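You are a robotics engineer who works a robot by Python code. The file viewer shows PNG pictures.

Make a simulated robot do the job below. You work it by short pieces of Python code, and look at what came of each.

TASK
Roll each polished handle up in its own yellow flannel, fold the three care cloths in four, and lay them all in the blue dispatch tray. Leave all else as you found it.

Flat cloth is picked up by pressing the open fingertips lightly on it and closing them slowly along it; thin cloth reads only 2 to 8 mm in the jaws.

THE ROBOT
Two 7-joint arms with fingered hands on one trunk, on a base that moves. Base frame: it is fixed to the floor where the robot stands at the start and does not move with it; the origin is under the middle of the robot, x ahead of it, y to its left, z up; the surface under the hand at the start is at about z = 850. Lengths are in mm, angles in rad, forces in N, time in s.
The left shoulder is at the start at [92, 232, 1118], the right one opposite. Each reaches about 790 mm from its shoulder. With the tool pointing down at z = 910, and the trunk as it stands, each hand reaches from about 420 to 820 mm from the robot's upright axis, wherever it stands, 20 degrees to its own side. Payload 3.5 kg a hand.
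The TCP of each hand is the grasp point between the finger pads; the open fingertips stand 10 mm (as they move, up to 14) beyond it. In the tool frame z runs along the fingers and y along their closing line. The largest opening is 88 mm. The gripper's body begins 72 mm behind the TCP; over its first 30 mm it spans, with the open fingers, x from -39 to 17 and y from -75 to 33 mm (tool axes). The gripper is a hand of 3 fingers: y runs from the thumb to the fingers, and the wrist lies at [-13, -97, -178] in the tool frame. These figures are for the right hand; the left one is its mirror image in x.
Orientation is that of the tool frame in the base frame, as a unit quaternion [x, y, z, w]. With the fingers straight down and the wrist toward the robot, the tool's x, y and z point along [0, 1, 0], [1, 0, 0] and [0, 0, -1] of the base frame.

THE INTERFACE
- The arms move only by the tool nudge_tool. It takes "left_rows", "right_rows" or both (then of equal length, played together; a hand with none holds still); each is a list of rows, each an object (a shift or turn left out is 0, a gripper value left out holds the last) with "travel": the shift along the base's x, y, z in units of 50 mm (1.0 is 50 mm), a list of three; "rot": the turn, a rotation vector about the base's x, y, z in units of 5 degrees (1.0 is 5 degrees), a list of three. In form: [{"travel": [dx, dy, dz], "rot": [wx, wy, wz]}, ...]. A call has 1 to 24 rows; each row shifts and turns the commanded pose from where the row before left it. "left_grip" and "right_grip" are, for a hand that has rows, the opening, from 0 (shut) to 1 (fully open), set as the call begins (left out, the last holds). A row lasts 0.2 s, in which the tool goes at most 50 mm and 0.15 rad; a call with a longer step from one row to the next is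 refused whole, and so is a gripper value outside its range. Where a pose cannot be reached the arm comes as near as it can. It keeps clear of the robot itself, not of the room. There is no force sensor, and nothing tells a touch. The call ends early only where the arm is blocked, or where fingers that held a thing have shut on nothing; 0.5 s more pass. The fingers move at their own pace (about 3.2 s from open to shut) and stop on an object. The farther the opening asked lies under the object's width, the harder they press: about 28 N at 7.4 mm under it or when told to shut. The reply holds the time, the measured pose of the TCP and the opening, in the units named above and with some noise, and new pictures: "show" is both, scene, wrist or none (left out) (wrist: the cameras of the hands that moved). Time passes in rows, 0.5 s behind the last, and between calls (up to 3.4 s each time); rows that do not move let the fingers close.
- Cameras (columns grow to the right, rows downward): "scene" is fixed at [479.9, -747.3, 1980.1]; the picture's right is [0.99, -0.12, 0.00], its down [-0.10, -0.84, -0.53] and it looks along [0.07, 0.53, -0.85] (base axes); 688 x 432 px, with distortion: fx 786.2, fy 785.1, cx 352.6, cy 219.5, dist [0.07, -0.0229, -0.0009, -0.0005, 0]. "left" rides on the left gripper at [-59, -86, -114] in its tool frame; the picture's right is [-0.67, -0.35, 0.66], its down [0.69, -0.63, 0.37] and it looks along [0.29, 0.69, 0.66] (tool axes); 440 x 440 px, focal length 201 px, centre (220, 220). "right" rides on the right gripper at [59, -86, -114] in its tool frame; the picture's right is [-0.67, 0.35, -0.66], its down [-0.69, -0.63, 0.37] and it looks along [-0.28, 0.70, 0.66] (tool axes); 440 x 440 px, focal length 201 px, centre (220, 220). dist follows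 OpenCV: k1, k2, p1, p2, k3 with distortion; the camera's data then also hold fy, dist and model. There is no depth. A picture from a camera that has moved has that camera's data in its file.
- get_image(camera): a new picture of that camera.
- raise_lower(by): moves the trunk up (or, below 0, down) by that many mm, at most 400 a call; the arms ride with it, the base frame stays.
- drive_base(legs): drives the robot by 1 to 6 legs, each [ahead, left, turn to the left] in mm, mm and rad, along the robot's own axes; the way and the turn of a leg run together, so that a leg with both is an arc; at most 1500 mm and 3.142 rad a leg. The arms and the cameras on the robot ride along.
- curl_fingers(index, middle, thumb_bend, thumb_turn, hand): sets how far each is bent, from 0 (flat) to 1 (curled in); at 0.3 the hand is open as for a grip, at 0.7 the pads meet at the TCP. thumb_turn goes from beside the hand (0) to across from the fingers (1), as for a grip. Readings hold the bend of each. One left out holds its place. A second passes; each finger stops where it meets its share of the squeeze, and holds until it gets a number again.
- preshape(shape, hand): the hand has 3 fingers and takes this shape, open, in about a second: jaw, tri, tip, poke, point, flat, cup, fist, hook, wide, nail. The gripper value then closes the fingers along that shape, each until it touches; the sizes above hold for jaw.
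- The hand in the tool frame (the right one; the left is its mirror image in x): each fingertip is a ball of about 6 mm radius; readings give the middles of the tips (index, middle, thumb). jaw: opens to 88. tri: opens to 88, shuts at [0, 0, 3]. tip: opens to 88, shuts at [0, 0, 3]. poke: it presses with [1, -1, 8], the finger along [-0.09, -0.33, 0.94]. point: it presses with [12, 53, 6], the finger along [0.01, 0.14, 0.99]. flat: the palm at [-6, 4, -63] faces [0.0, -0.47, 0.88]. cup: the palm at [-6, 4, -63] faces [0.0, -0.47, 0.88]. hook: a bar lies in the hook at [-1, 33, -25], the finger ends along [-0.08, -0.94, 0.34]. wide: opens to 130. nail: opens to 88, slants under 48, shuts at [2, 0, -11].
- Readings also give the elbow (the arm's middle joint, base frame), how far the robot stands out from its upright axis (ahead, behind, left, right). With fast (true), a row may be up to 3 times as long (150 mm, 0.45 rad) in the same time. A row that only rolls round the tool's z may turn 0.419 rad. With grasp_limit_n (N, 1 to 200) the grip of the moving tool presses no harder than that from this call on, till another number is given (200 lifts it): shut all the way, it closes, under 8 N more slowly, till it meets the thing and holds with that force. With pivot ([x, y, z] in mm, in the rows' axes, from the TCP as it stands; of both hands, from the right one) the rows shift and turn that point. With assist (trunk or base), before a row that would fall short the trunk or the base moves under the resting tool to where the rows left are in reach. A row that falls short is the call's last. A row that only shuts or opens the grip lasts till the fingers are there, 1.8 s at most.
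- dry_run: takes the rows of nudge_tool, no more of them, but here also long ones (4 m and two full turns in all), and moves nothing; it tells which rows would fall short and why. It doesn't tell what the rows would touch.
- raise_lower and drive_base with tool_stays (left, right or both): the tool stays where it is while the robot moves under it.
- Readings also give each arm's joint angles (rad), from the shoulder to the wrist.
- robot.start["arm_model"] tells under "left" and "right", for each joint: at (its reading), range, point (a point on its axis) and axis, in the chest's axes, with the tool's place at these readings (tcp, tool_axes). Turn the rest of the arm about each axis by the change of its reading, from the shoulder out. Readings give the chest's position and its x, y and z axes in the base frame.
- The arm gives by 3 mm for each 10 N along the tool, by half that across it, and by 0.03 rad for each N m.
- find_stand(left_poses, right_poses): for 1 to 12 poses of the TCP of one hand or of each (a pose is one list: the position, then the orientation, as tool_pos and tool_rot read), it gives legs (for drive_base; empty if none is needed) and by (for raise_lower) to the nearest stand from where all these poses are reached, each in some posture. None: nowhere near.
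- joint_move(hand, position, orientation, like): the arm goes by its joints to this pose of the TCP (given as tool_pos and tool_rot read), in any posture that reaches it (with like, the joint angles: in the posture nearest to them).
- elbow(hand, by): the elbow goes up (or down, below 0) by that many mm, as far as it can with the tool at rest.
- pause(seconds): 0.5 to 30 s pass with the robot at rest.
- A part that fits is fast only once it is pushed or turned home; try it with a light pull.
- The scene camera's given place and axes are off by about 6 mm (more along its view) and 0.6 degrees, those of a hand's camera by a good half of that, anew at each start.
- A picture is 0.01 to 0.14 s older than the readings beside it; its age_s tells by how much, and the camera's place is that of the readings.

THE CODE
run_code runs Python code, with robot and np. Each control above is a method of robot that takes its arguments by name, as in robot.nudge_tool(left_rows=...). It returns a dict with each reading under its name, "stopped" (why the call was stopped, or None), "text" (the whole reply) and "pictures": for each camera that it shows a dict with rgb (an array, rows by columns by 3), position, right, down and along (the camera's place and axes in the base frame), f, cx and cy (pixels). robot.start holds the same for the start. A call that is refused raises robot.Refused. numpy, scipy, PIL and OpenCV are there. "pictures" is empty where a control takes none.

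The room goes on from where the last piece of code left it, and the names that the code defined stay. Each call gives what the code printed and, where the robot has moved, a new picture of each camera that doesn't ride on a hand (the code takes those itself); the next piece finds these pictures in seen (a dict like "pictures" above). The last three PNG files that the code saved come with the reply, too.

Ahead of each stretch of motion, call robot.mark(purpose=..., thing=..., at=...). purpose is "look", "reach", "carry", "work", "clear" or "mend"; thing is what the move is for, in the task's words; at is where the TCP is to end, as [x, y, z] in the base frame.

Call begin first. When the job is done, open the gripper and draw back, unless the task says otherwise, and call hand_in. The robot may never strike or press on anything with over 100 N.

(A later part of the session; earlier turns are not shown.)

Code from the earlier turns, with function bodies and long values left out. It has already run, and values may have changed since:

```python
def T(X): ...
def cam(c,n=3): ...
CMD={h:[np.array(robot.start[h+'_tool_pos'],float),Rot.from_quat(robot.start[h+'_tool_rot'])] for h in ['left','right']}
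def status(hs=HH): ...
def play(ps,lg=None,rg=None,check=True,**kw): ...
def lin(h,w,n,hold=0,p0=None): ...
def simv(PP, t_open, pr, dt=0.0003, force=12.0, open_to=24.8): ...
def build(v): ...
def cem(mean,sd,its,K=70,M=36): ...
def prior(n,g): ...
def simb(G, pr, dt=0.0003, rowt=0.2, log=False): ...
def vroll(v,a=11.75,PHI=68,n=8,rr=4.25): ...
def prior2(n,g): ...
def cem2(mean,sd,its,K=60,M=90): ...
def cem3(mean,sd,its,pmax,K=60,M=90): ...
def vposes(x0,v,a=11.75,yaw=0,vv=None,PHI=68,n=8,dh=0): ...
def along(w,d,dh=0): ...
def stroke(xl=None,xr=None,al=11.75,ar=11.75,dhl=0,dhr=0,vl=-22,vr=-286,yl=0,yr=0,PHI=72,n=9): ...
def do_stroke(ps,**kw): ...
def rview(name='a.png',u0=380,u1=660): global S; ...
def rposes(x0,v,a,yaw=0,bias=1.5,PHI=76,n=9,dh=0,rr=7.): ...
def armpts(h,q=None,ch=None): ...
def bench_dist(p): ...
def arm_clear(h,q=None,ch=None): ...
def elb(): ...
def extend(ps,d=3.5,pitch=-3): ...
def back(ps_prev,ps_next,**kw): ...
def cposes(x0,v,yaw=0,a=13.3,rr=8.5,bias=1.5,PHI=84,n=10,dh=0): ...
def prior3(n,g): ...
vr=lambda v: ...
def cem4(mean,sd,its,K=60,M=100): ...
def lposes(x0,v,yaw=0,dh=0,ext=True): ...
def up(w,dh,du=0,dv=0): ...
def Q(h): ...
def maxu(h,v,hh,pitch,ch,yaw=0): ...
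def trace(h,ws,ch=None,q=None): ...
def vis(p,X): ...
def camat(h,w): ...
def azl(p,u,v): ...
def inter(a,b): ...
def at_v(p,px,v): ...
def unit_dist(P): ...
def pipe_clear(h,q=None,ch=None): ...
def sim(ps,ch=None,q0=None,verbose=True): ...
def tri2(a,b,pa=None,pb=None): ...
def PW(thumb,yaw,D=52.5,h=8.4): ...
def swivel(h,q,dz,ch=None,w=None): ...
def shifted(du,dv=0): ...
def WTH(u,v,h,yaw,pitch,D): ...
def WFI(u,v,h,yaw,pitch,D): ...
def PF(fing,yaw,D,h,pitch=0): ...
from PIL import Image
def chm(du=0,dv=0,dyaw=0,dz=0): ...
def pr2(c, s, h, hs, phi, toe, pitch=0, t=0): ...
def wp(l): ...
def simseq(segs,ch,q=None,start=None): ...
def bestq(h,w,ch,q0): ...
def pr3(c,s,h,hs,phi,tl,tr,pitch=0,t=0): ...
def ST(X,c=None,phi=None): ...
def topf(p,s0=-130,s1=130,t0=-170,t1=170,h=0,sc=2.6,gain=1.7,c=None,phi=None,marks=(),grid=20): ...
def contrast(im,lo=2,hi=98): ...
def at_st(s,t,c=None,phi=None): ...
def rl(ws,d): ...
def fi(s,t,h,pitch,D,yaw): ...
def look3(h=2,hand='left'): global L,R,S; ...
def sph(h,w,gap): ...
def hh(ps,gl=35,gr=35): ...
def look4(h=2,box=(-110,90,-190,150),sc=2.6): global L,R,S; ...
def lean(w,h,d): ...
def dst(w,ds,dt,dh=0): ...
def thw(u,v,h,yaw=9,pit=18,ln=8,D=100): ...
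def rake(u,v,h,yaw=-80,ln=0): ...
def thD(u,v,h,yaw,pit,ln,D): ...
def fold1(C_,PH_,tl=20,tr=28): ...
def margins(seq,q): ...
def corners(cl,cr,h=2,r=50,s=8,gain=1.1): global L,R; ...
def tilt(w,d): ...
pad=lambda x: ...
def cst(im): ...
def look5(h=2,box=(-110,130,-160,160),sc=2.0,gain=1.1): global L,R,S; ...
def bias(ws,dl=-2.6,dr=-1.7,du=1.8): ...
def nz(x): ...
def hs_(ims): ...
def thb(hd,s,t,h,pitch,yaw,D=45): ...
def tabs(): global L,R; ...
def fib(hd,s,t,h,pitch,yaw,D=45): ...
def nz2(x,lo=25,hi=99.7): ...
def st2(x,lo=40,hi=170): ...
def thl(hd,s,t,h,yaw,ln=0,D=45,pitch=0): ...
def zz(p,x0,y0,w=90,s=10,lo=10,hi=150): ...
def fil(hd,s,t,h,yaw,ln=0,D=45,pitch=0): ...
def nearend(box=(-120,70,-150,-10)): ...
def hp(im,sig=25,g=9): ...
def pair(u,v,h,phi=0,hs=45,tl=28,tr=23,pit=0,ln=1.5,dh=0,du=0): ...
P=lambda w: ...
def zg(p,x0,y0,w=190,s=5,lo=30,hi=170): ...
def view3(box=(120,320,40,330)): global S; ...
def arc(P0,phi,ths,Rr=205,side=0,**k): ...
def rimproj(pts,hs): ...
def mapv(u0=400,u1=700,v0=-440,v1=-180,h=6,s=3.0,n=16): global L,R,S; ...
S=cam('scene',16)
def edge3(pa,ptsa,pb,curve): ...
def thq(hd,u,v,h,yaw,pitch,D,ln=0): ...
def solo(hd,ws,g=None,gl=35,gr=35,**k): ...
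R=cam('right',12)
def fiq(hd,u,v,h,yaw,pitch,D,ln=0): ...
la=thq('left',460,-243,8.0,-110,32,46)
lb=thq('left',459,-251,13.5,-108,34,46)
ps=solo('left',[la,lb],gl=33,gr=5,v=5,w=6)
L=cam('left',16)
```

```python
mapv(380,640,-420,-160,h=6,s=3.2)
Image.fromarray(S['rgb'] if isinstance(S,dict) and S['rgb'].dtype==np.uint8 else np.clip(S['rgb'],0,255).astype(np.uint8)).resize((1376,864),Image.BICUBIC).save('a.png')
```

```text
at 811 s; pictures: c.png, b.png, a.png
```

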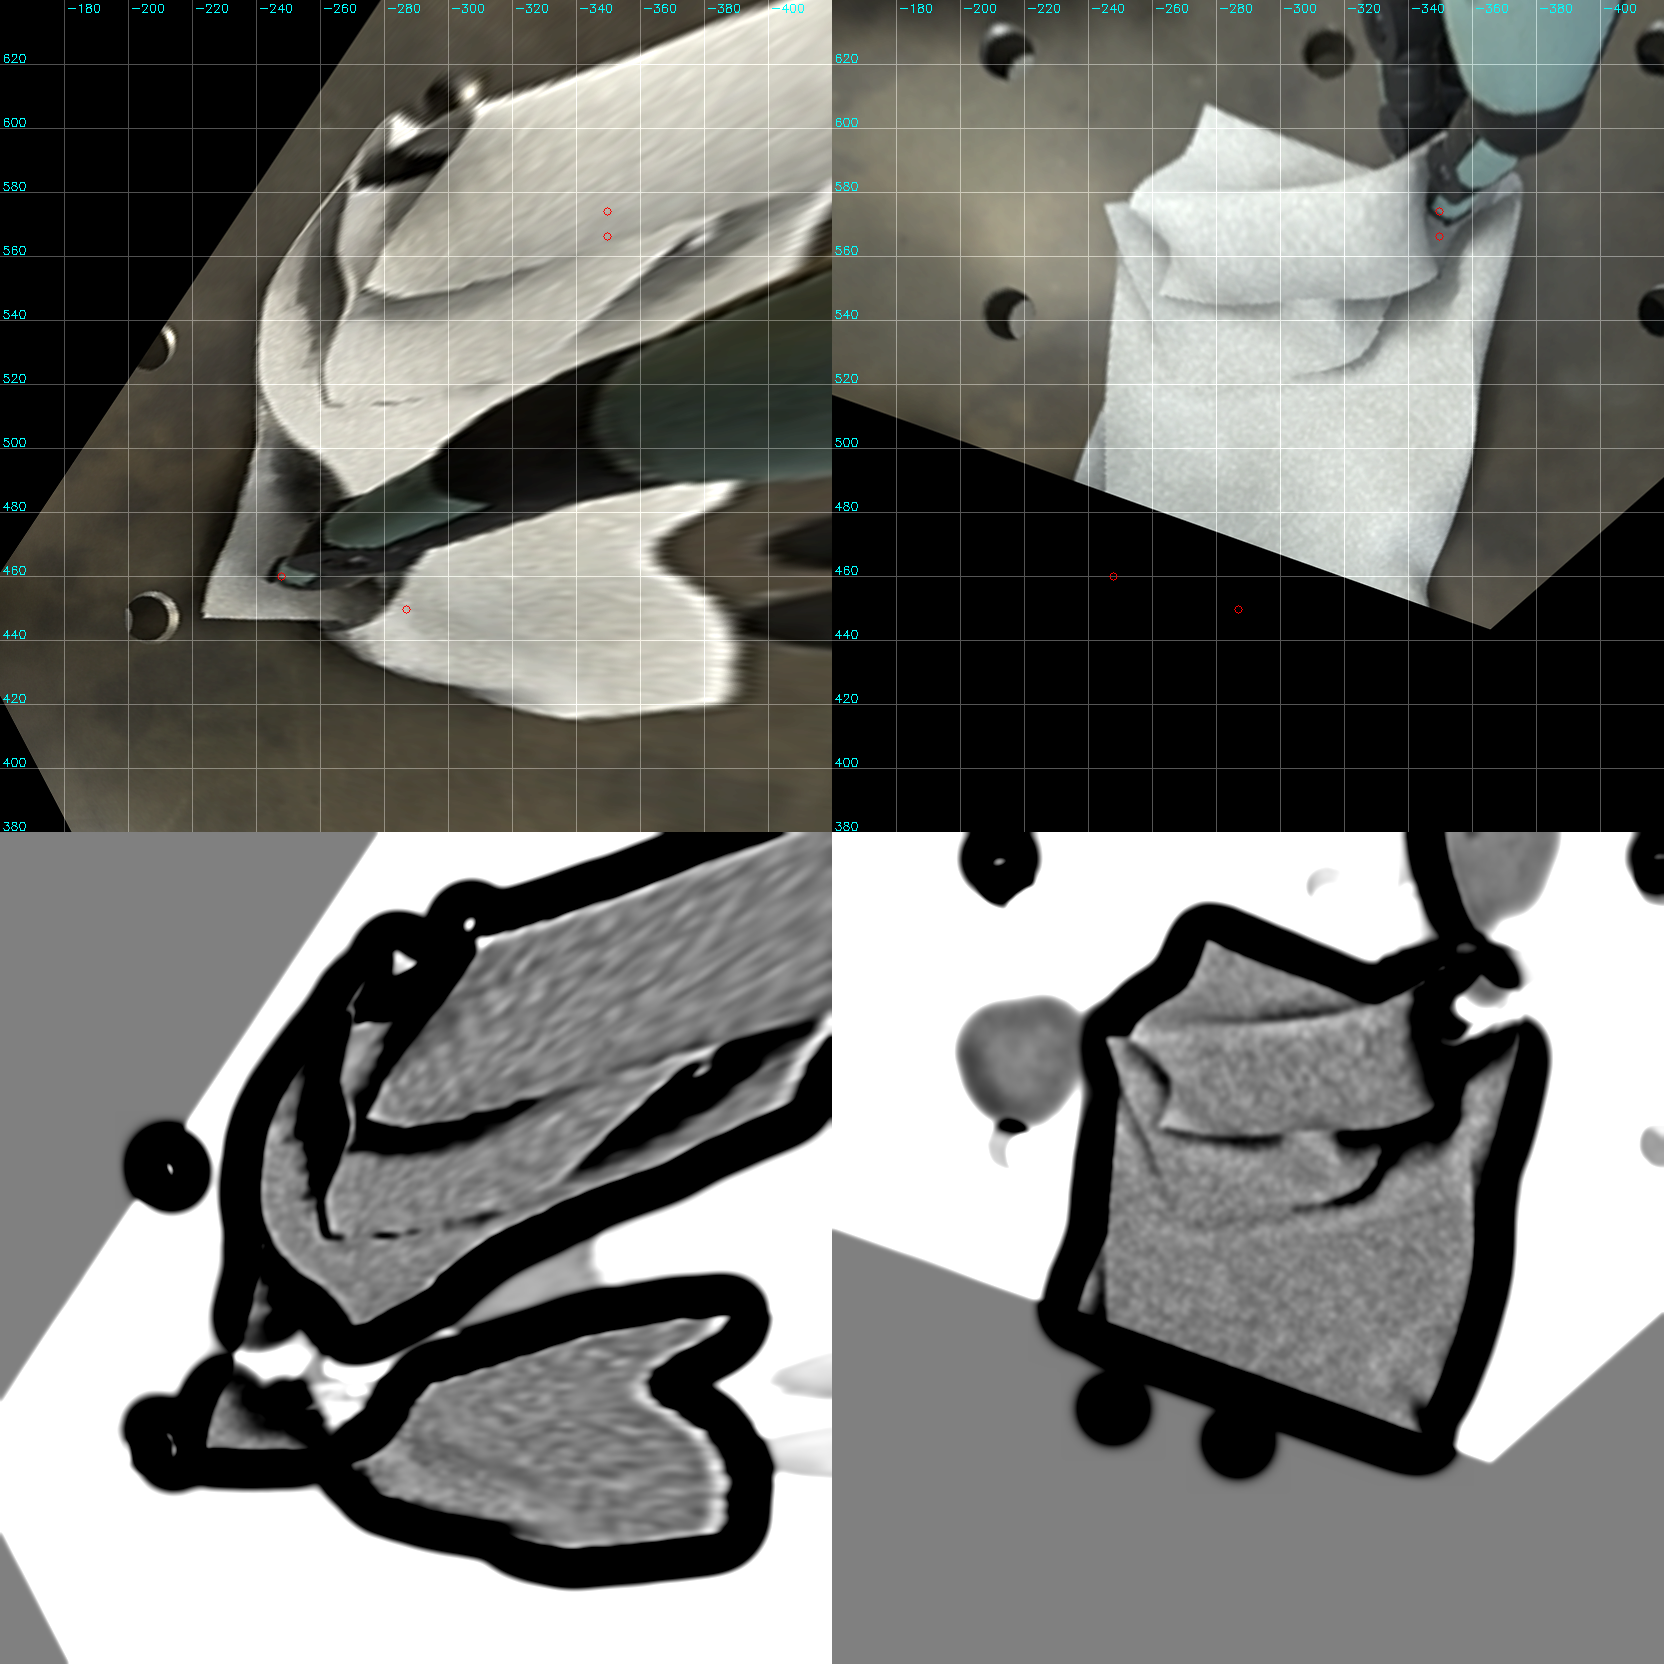

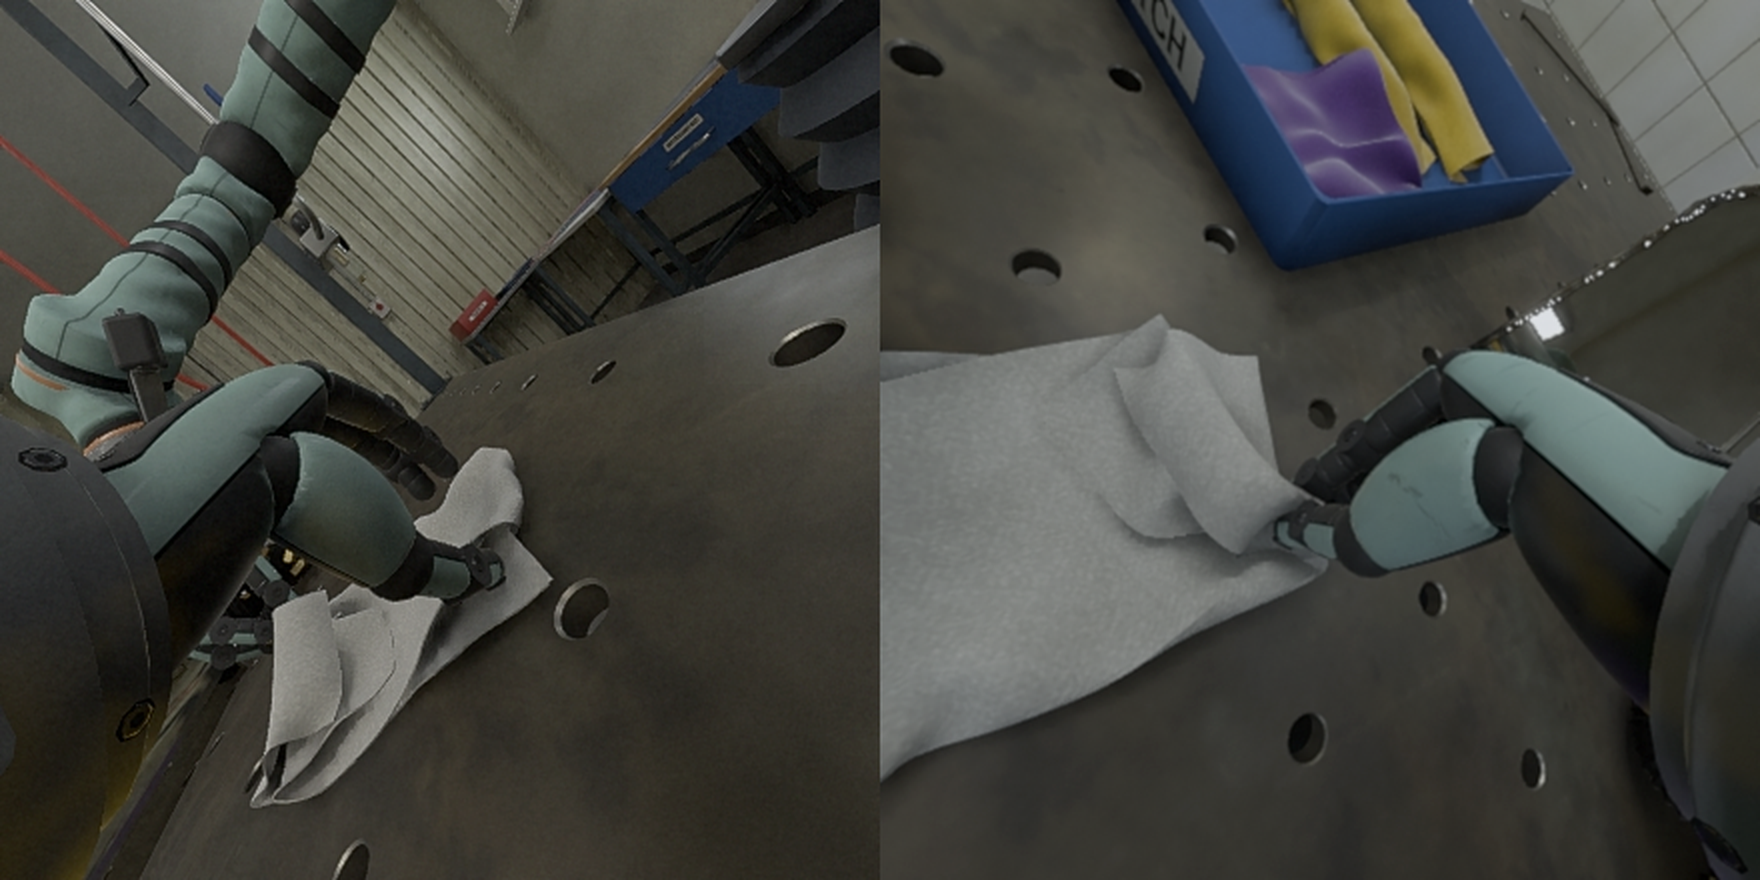

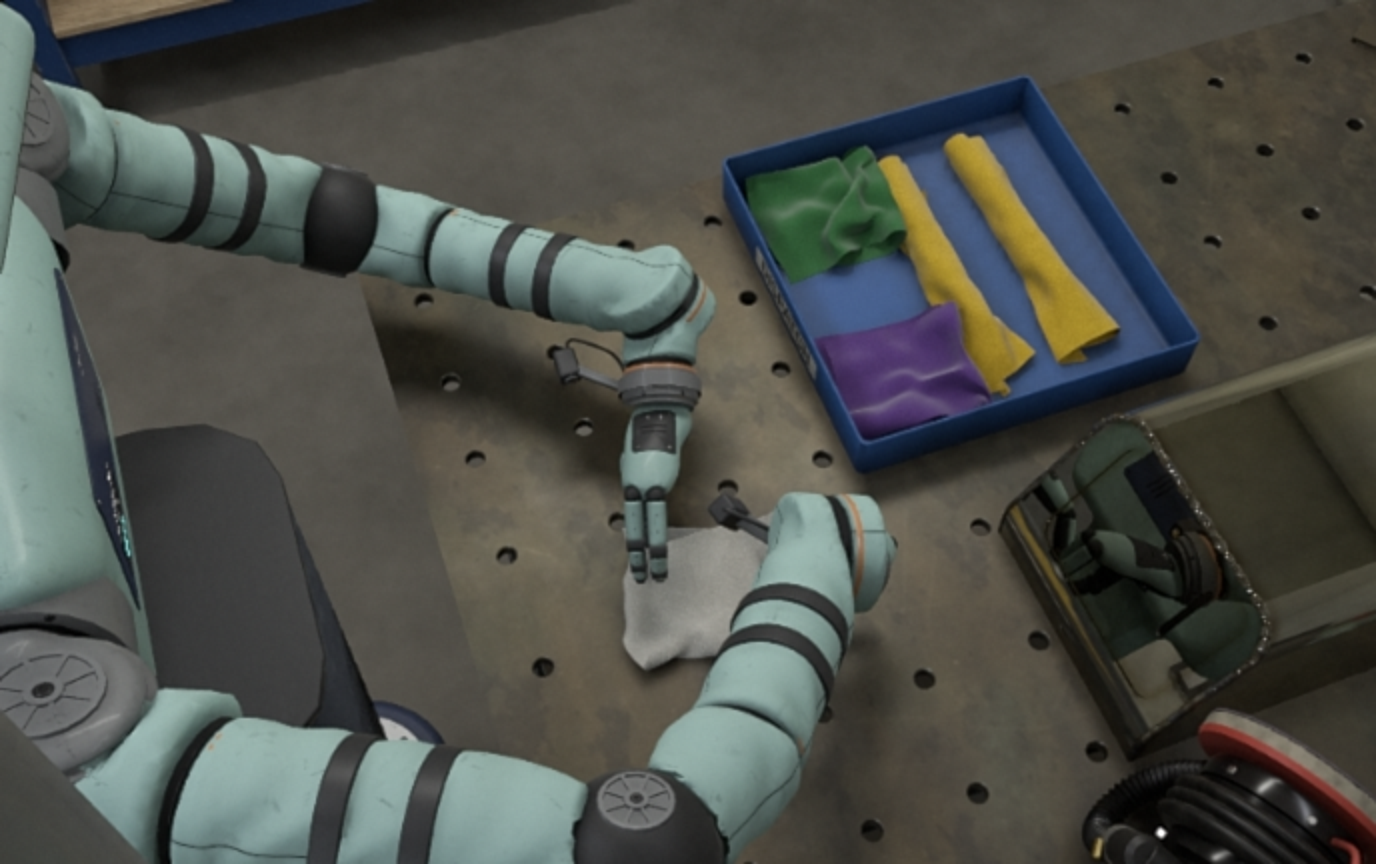

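```python
Image.fromarray(hs_([zg(L,170,200,130,7,10,170),zg(L,110,270,140,6,10,170)])).save('c.png')
Image.fromarray(zg(R,60,130,200,6,40,170)).save('b.png')
Image.fromarray(zg(S,290,240,110,9,30,170)).save('a.png')
```

```text
at 811 s; pictures: c.png, b.png, a.png
```

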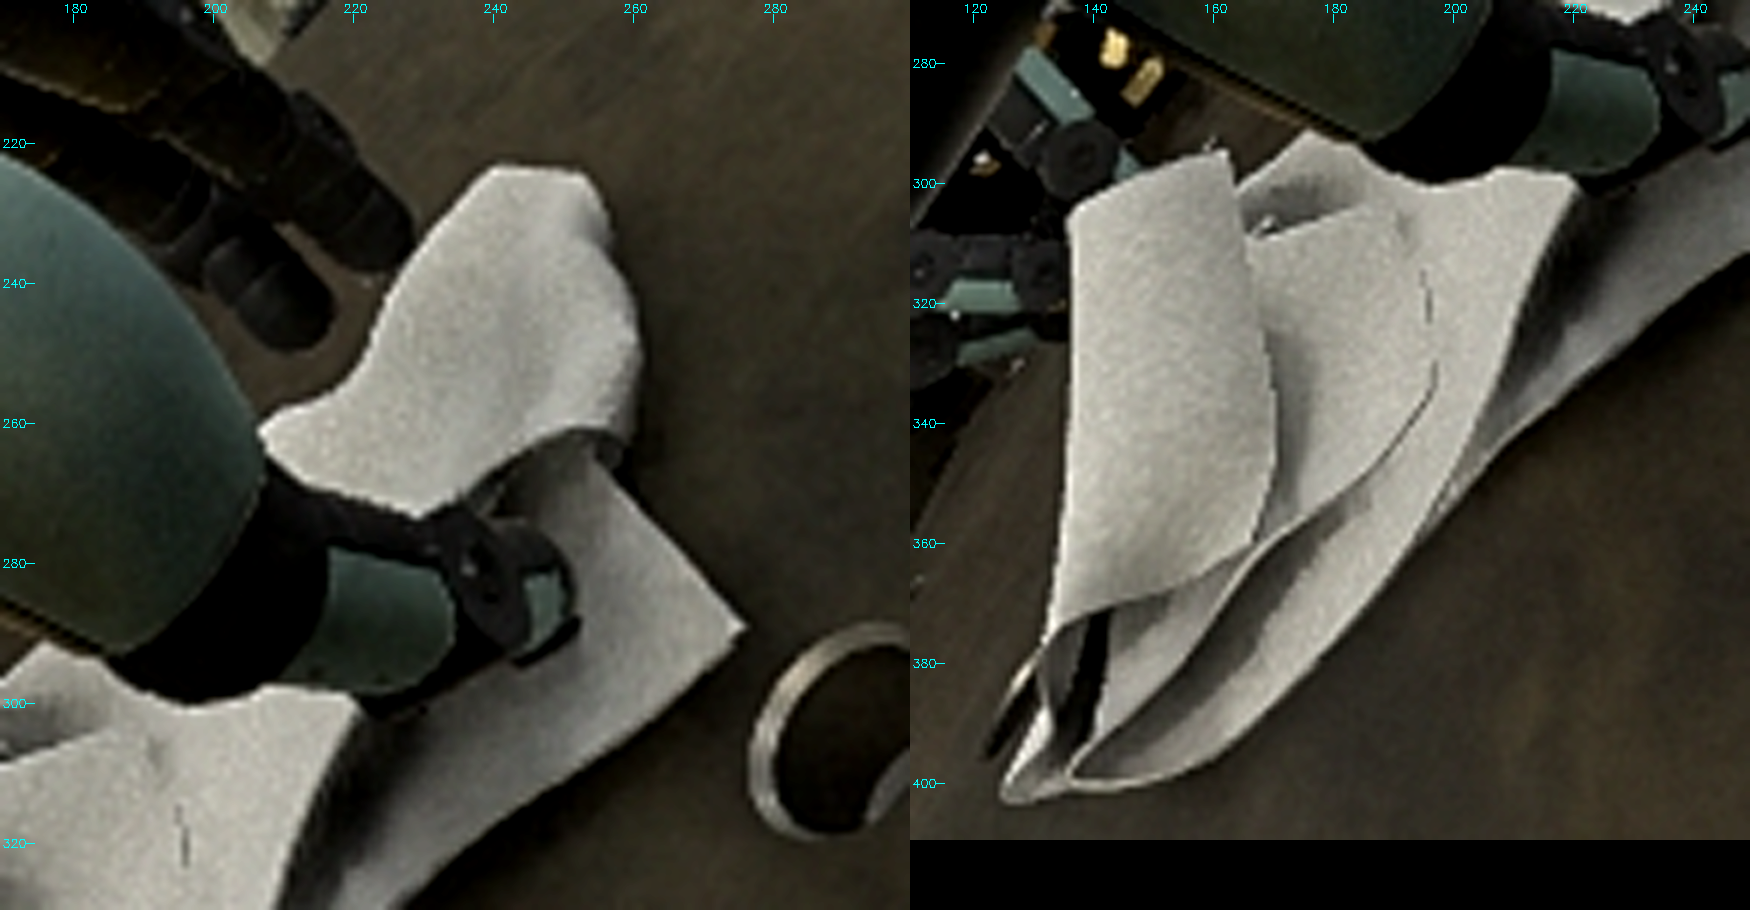

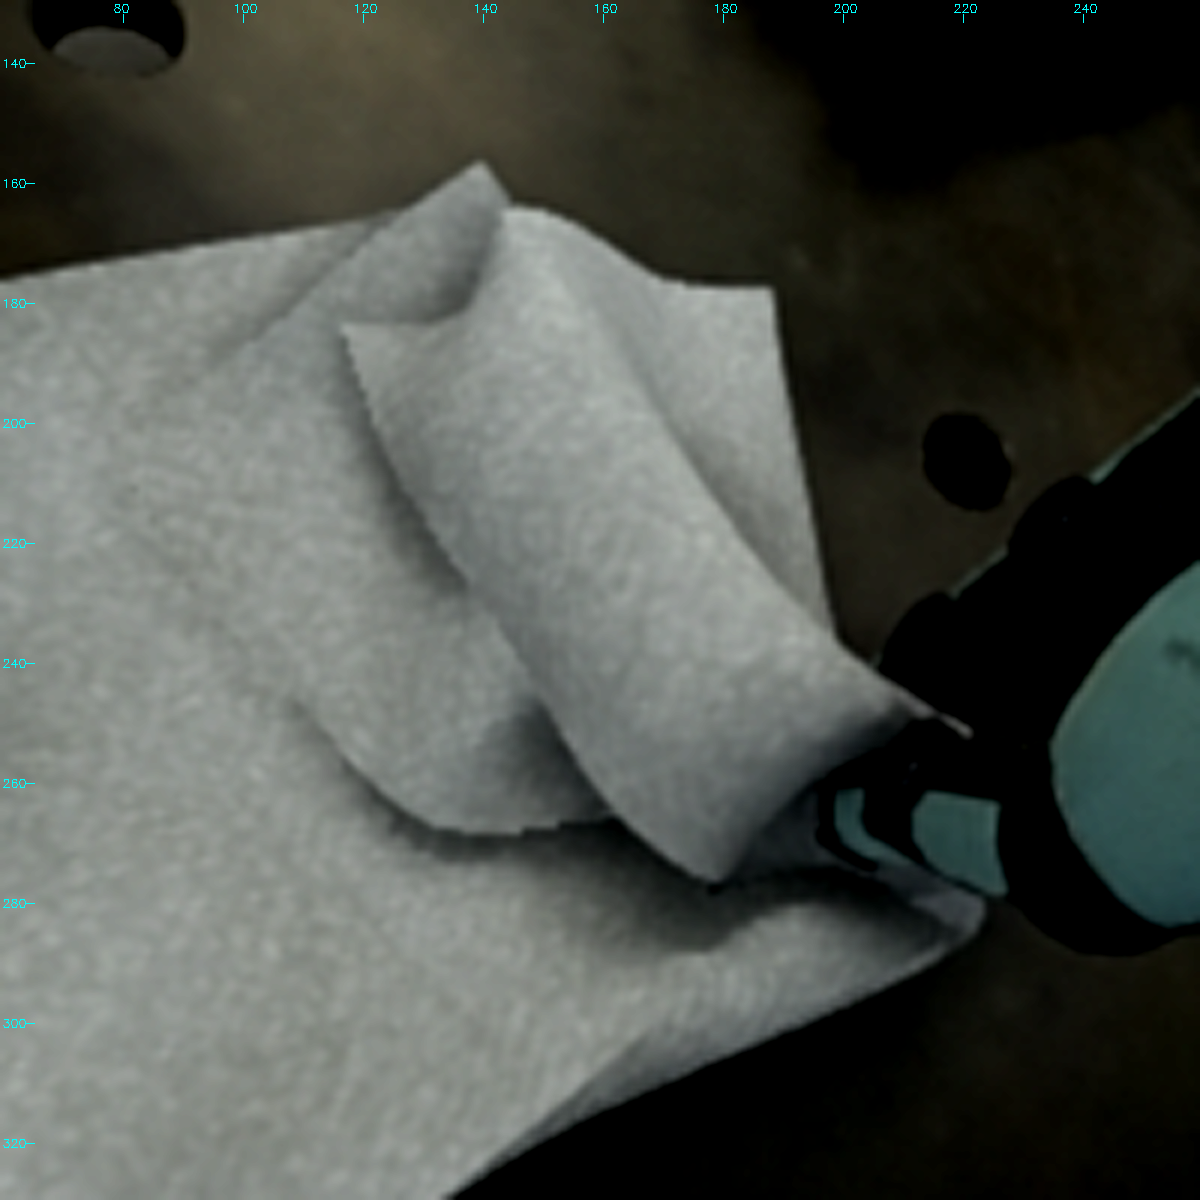

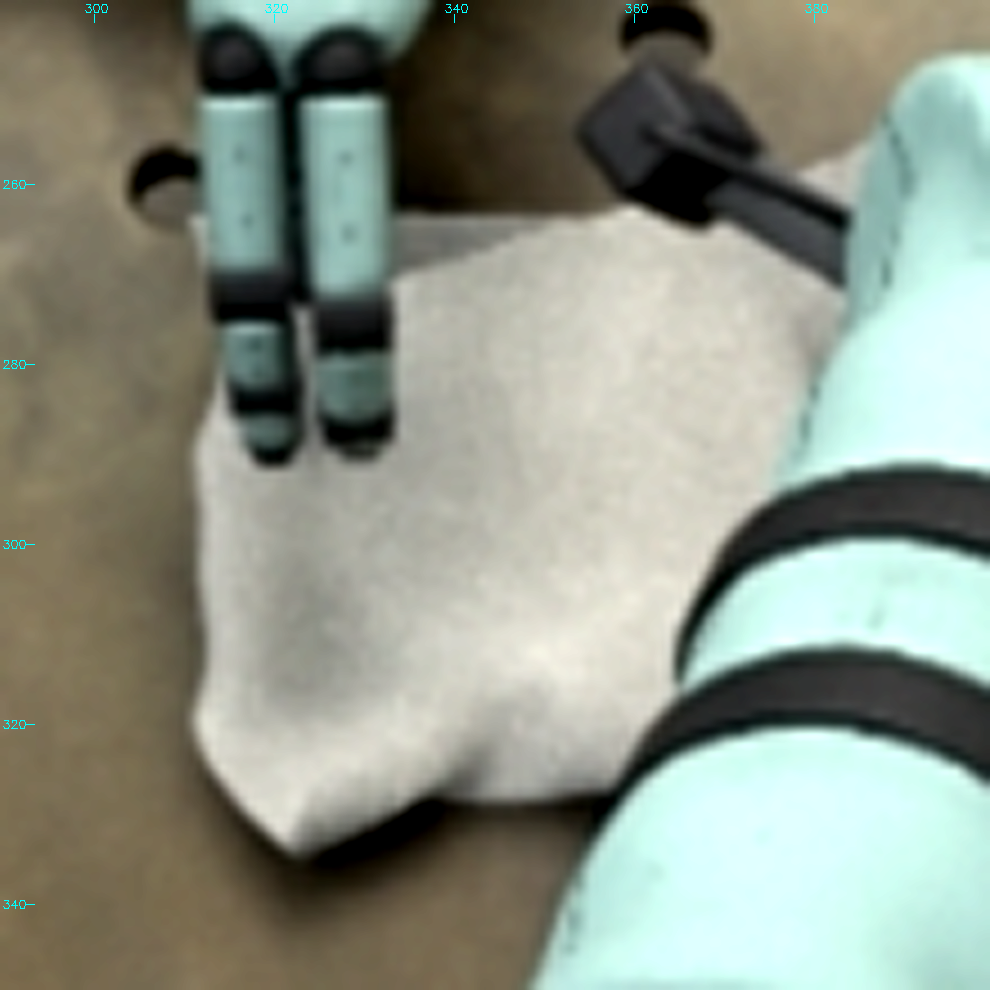

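```python
w=tuple(CMD['left']);w1=(w[0]+w[1].apply([0,-7,1.5]),w[1])
print(T(w1[0]))
robot.mark(purpose='mend',thing='white care cloth',at=w1[0].round().tolist())
play({'left':lin('left',w1,5,2)},lg=0)
status(['left'])
L=cam('left',12)
Image.fromarray(zg(L,150,190,150,7,10,170)).save('c.png')
```

```text
[ 457.22 -264.64   20.43]
left uvh [ 455.4 -262.    23.1] err [-1.9  2.6  2.7] rot err [-0.  -0.1  0.1] gap 0.0 bend [0.71, 0.71, 0.7, 1.0] 
     tips [[449.1, -263.3, 21.2], [464.3, -266.6, 20.0], [456.0, -259.6, 16.4]] q [0.819, 0.312, -0.634, 1.293, 2.253, -1.457, -0.913]
at 814 s; pictures: scene, c.png
```

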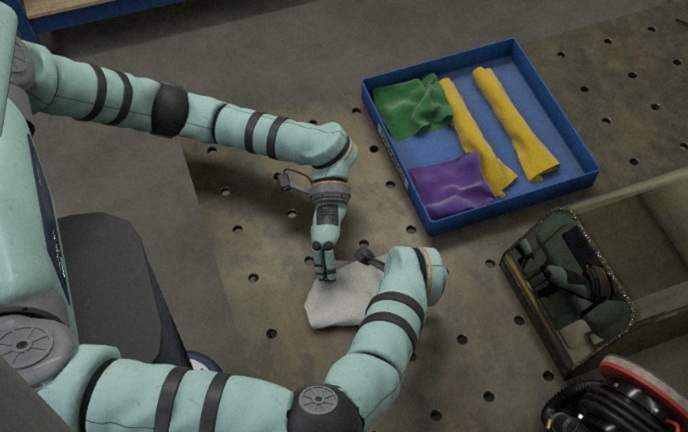

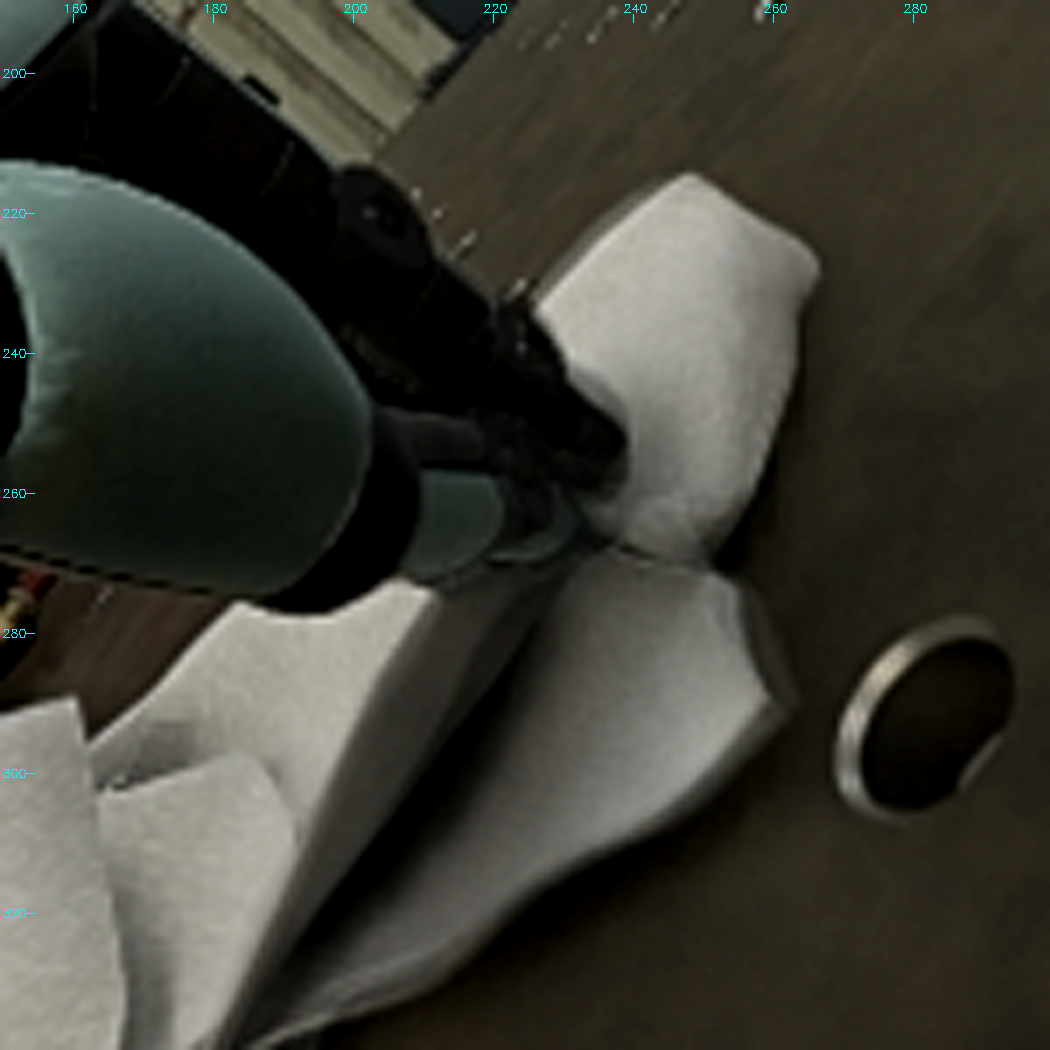

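```python
mapv(380,640,-420,-160,h=6,s=3.2)
Image.fromarray(hs_([zz(L,190,225,90,10,5,120),zg(S,290,240,100,9,30,170)])).save('a.png')
```

```text
at 820 s; pictures: c.png, b.png, a.png
```

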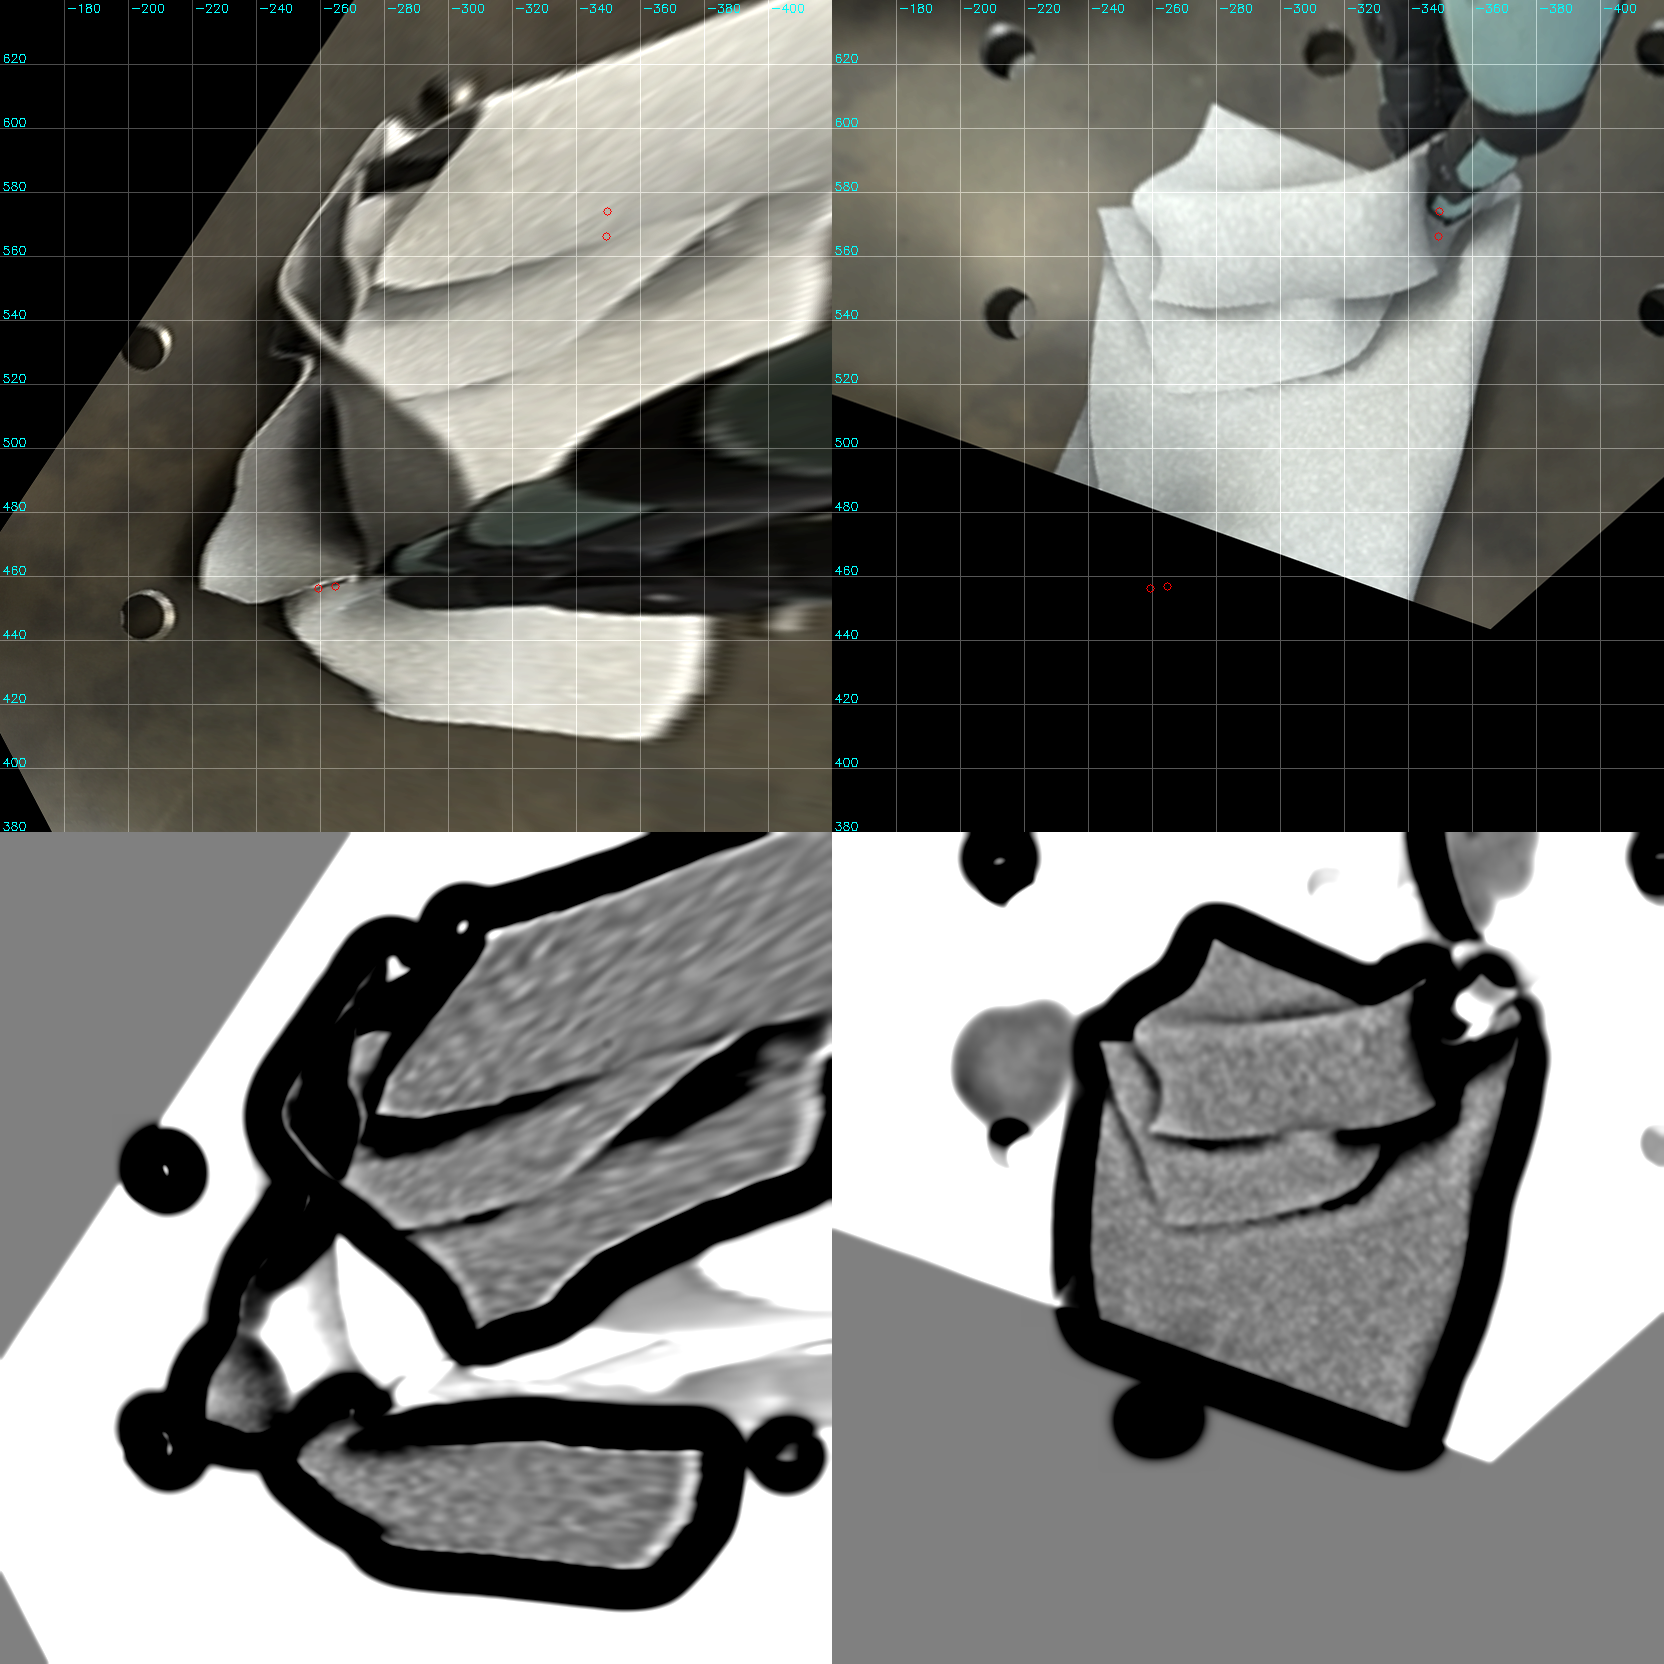

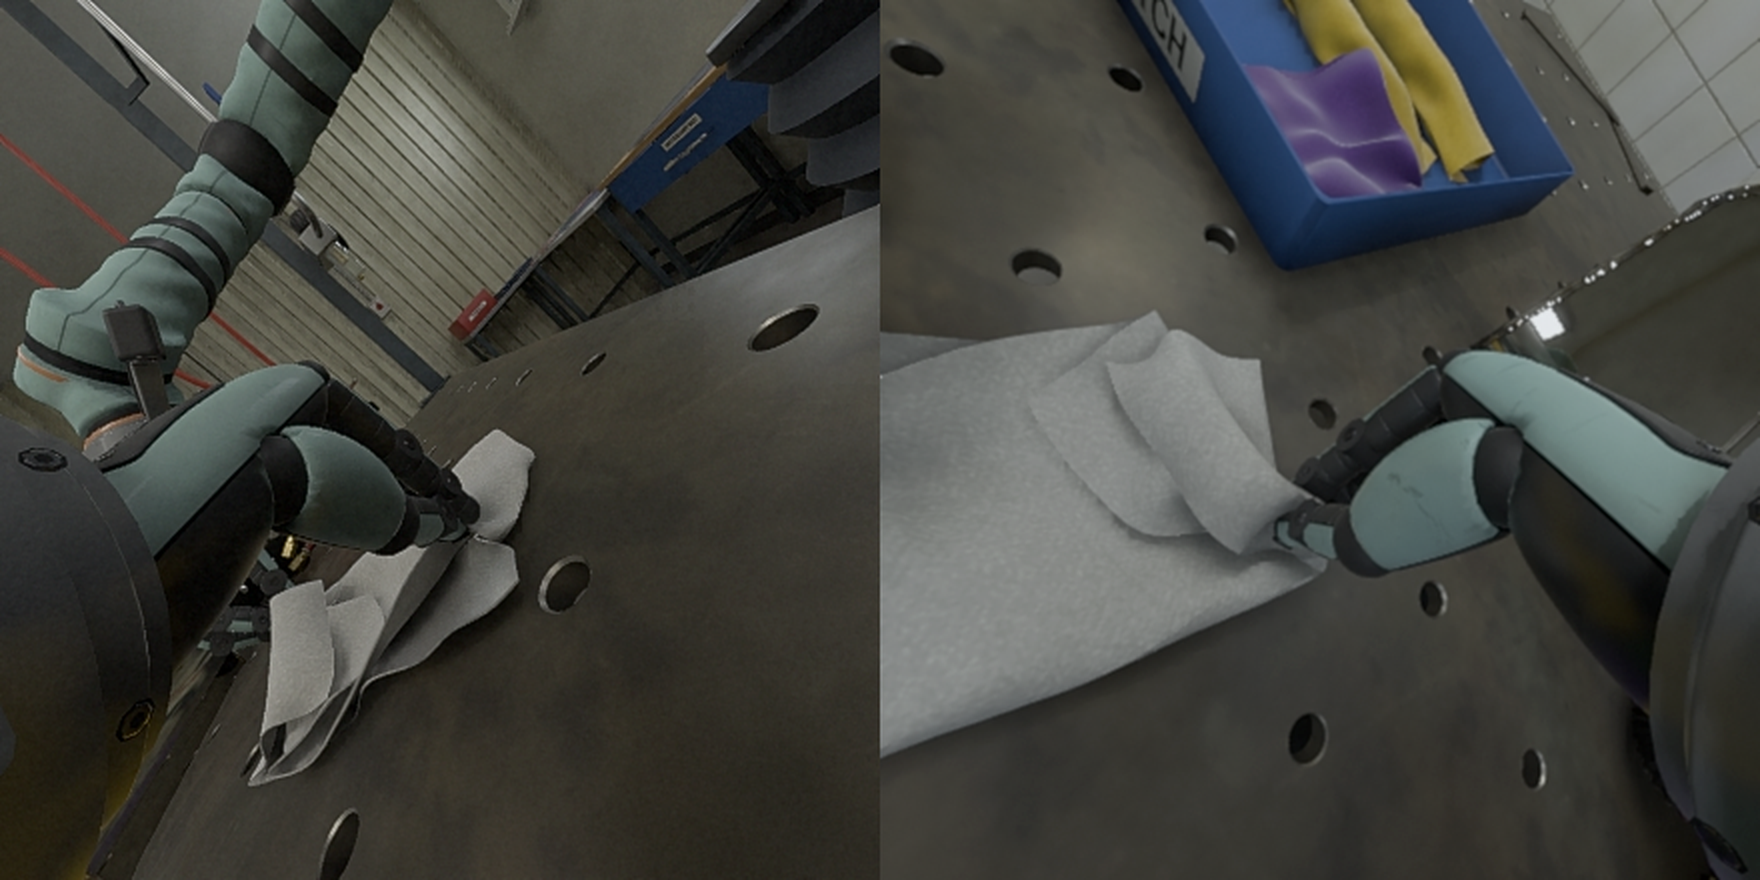

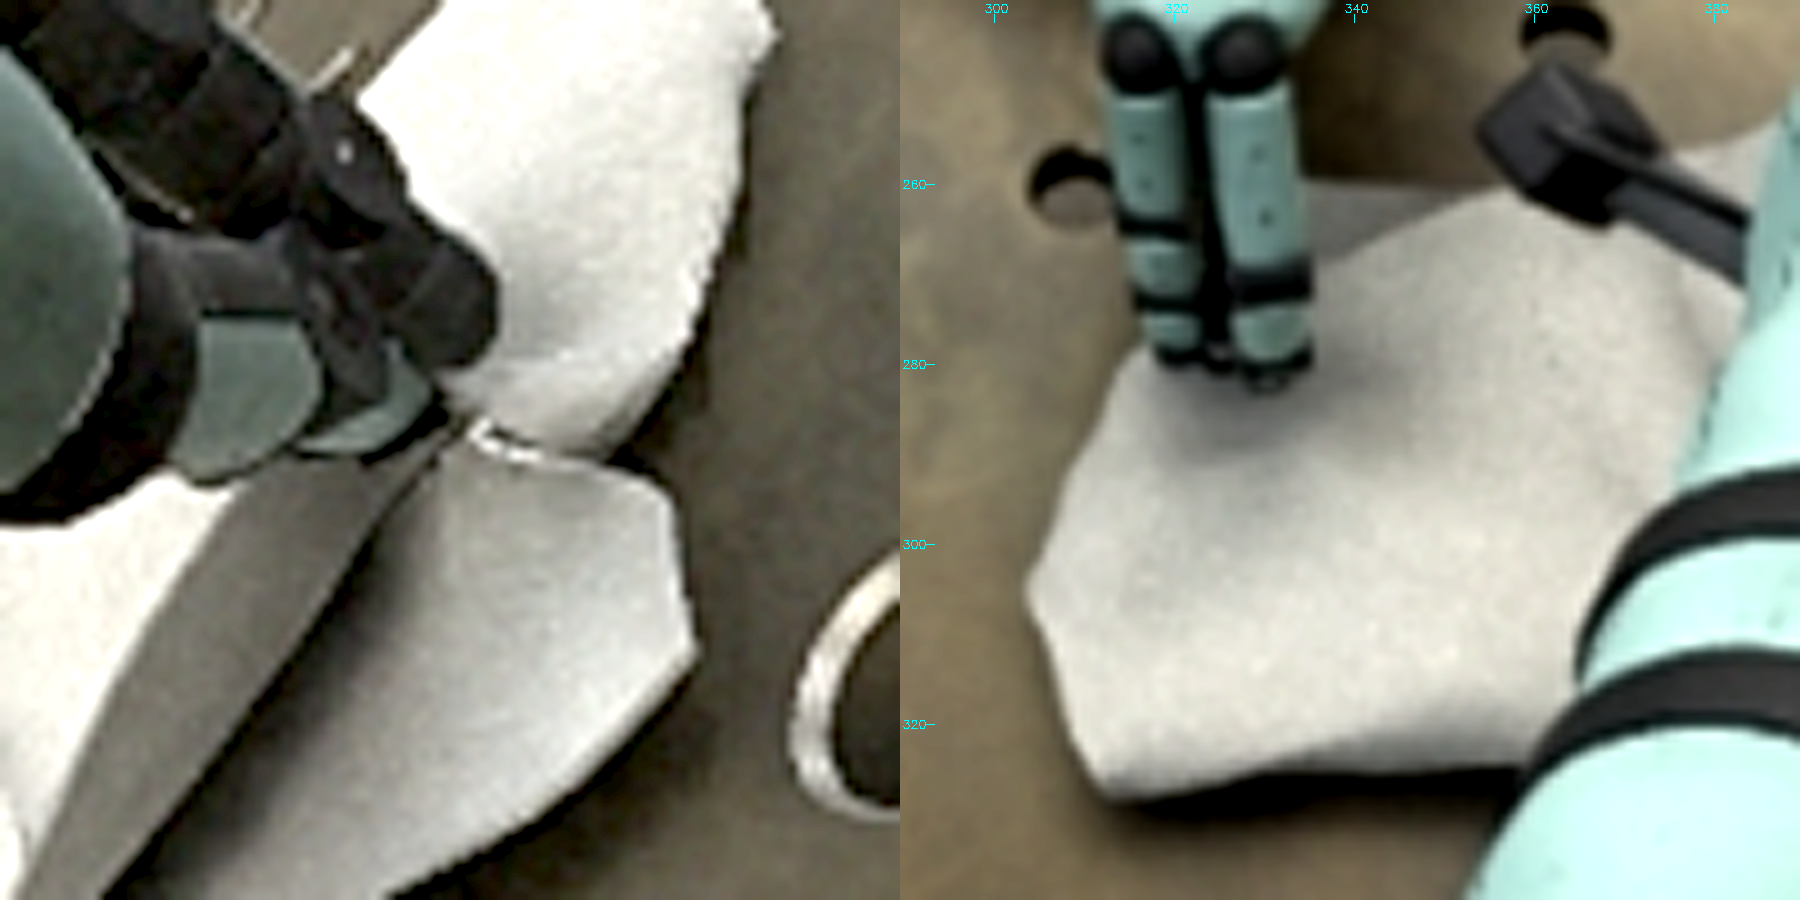

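```python
w=tuple(CMD['left']);w1=up(w,16,0,2)
play({'left':lin('left',w1,3,1)})
status(['left'])
L=cam('left',12);S=cam('scene',8);R=cam('right',8)
Image.fromarray(hs_([zz(L,150,205,150,6,5,140),zg(S,290,240,100,9,30,170)])).save('a.png')
```

```text
left uvh [ 454.8 -260.2   38.9] err [-2.4  2.4  2.5] rot err [ 0.1 -0.2  0.1] gap 0.0 bend [0.73, 0.71, 0.7, 1.0] 
     tips [[450.4, -257.2, 35.8], [463.8, -264.8, 35.8], [458.3, -259.4, 35.5]] q [0.829, 0.335, -0.632, 1.34, 2.258, -1.454, -0.867]
at 825 s; pictures: scene, a.png
```

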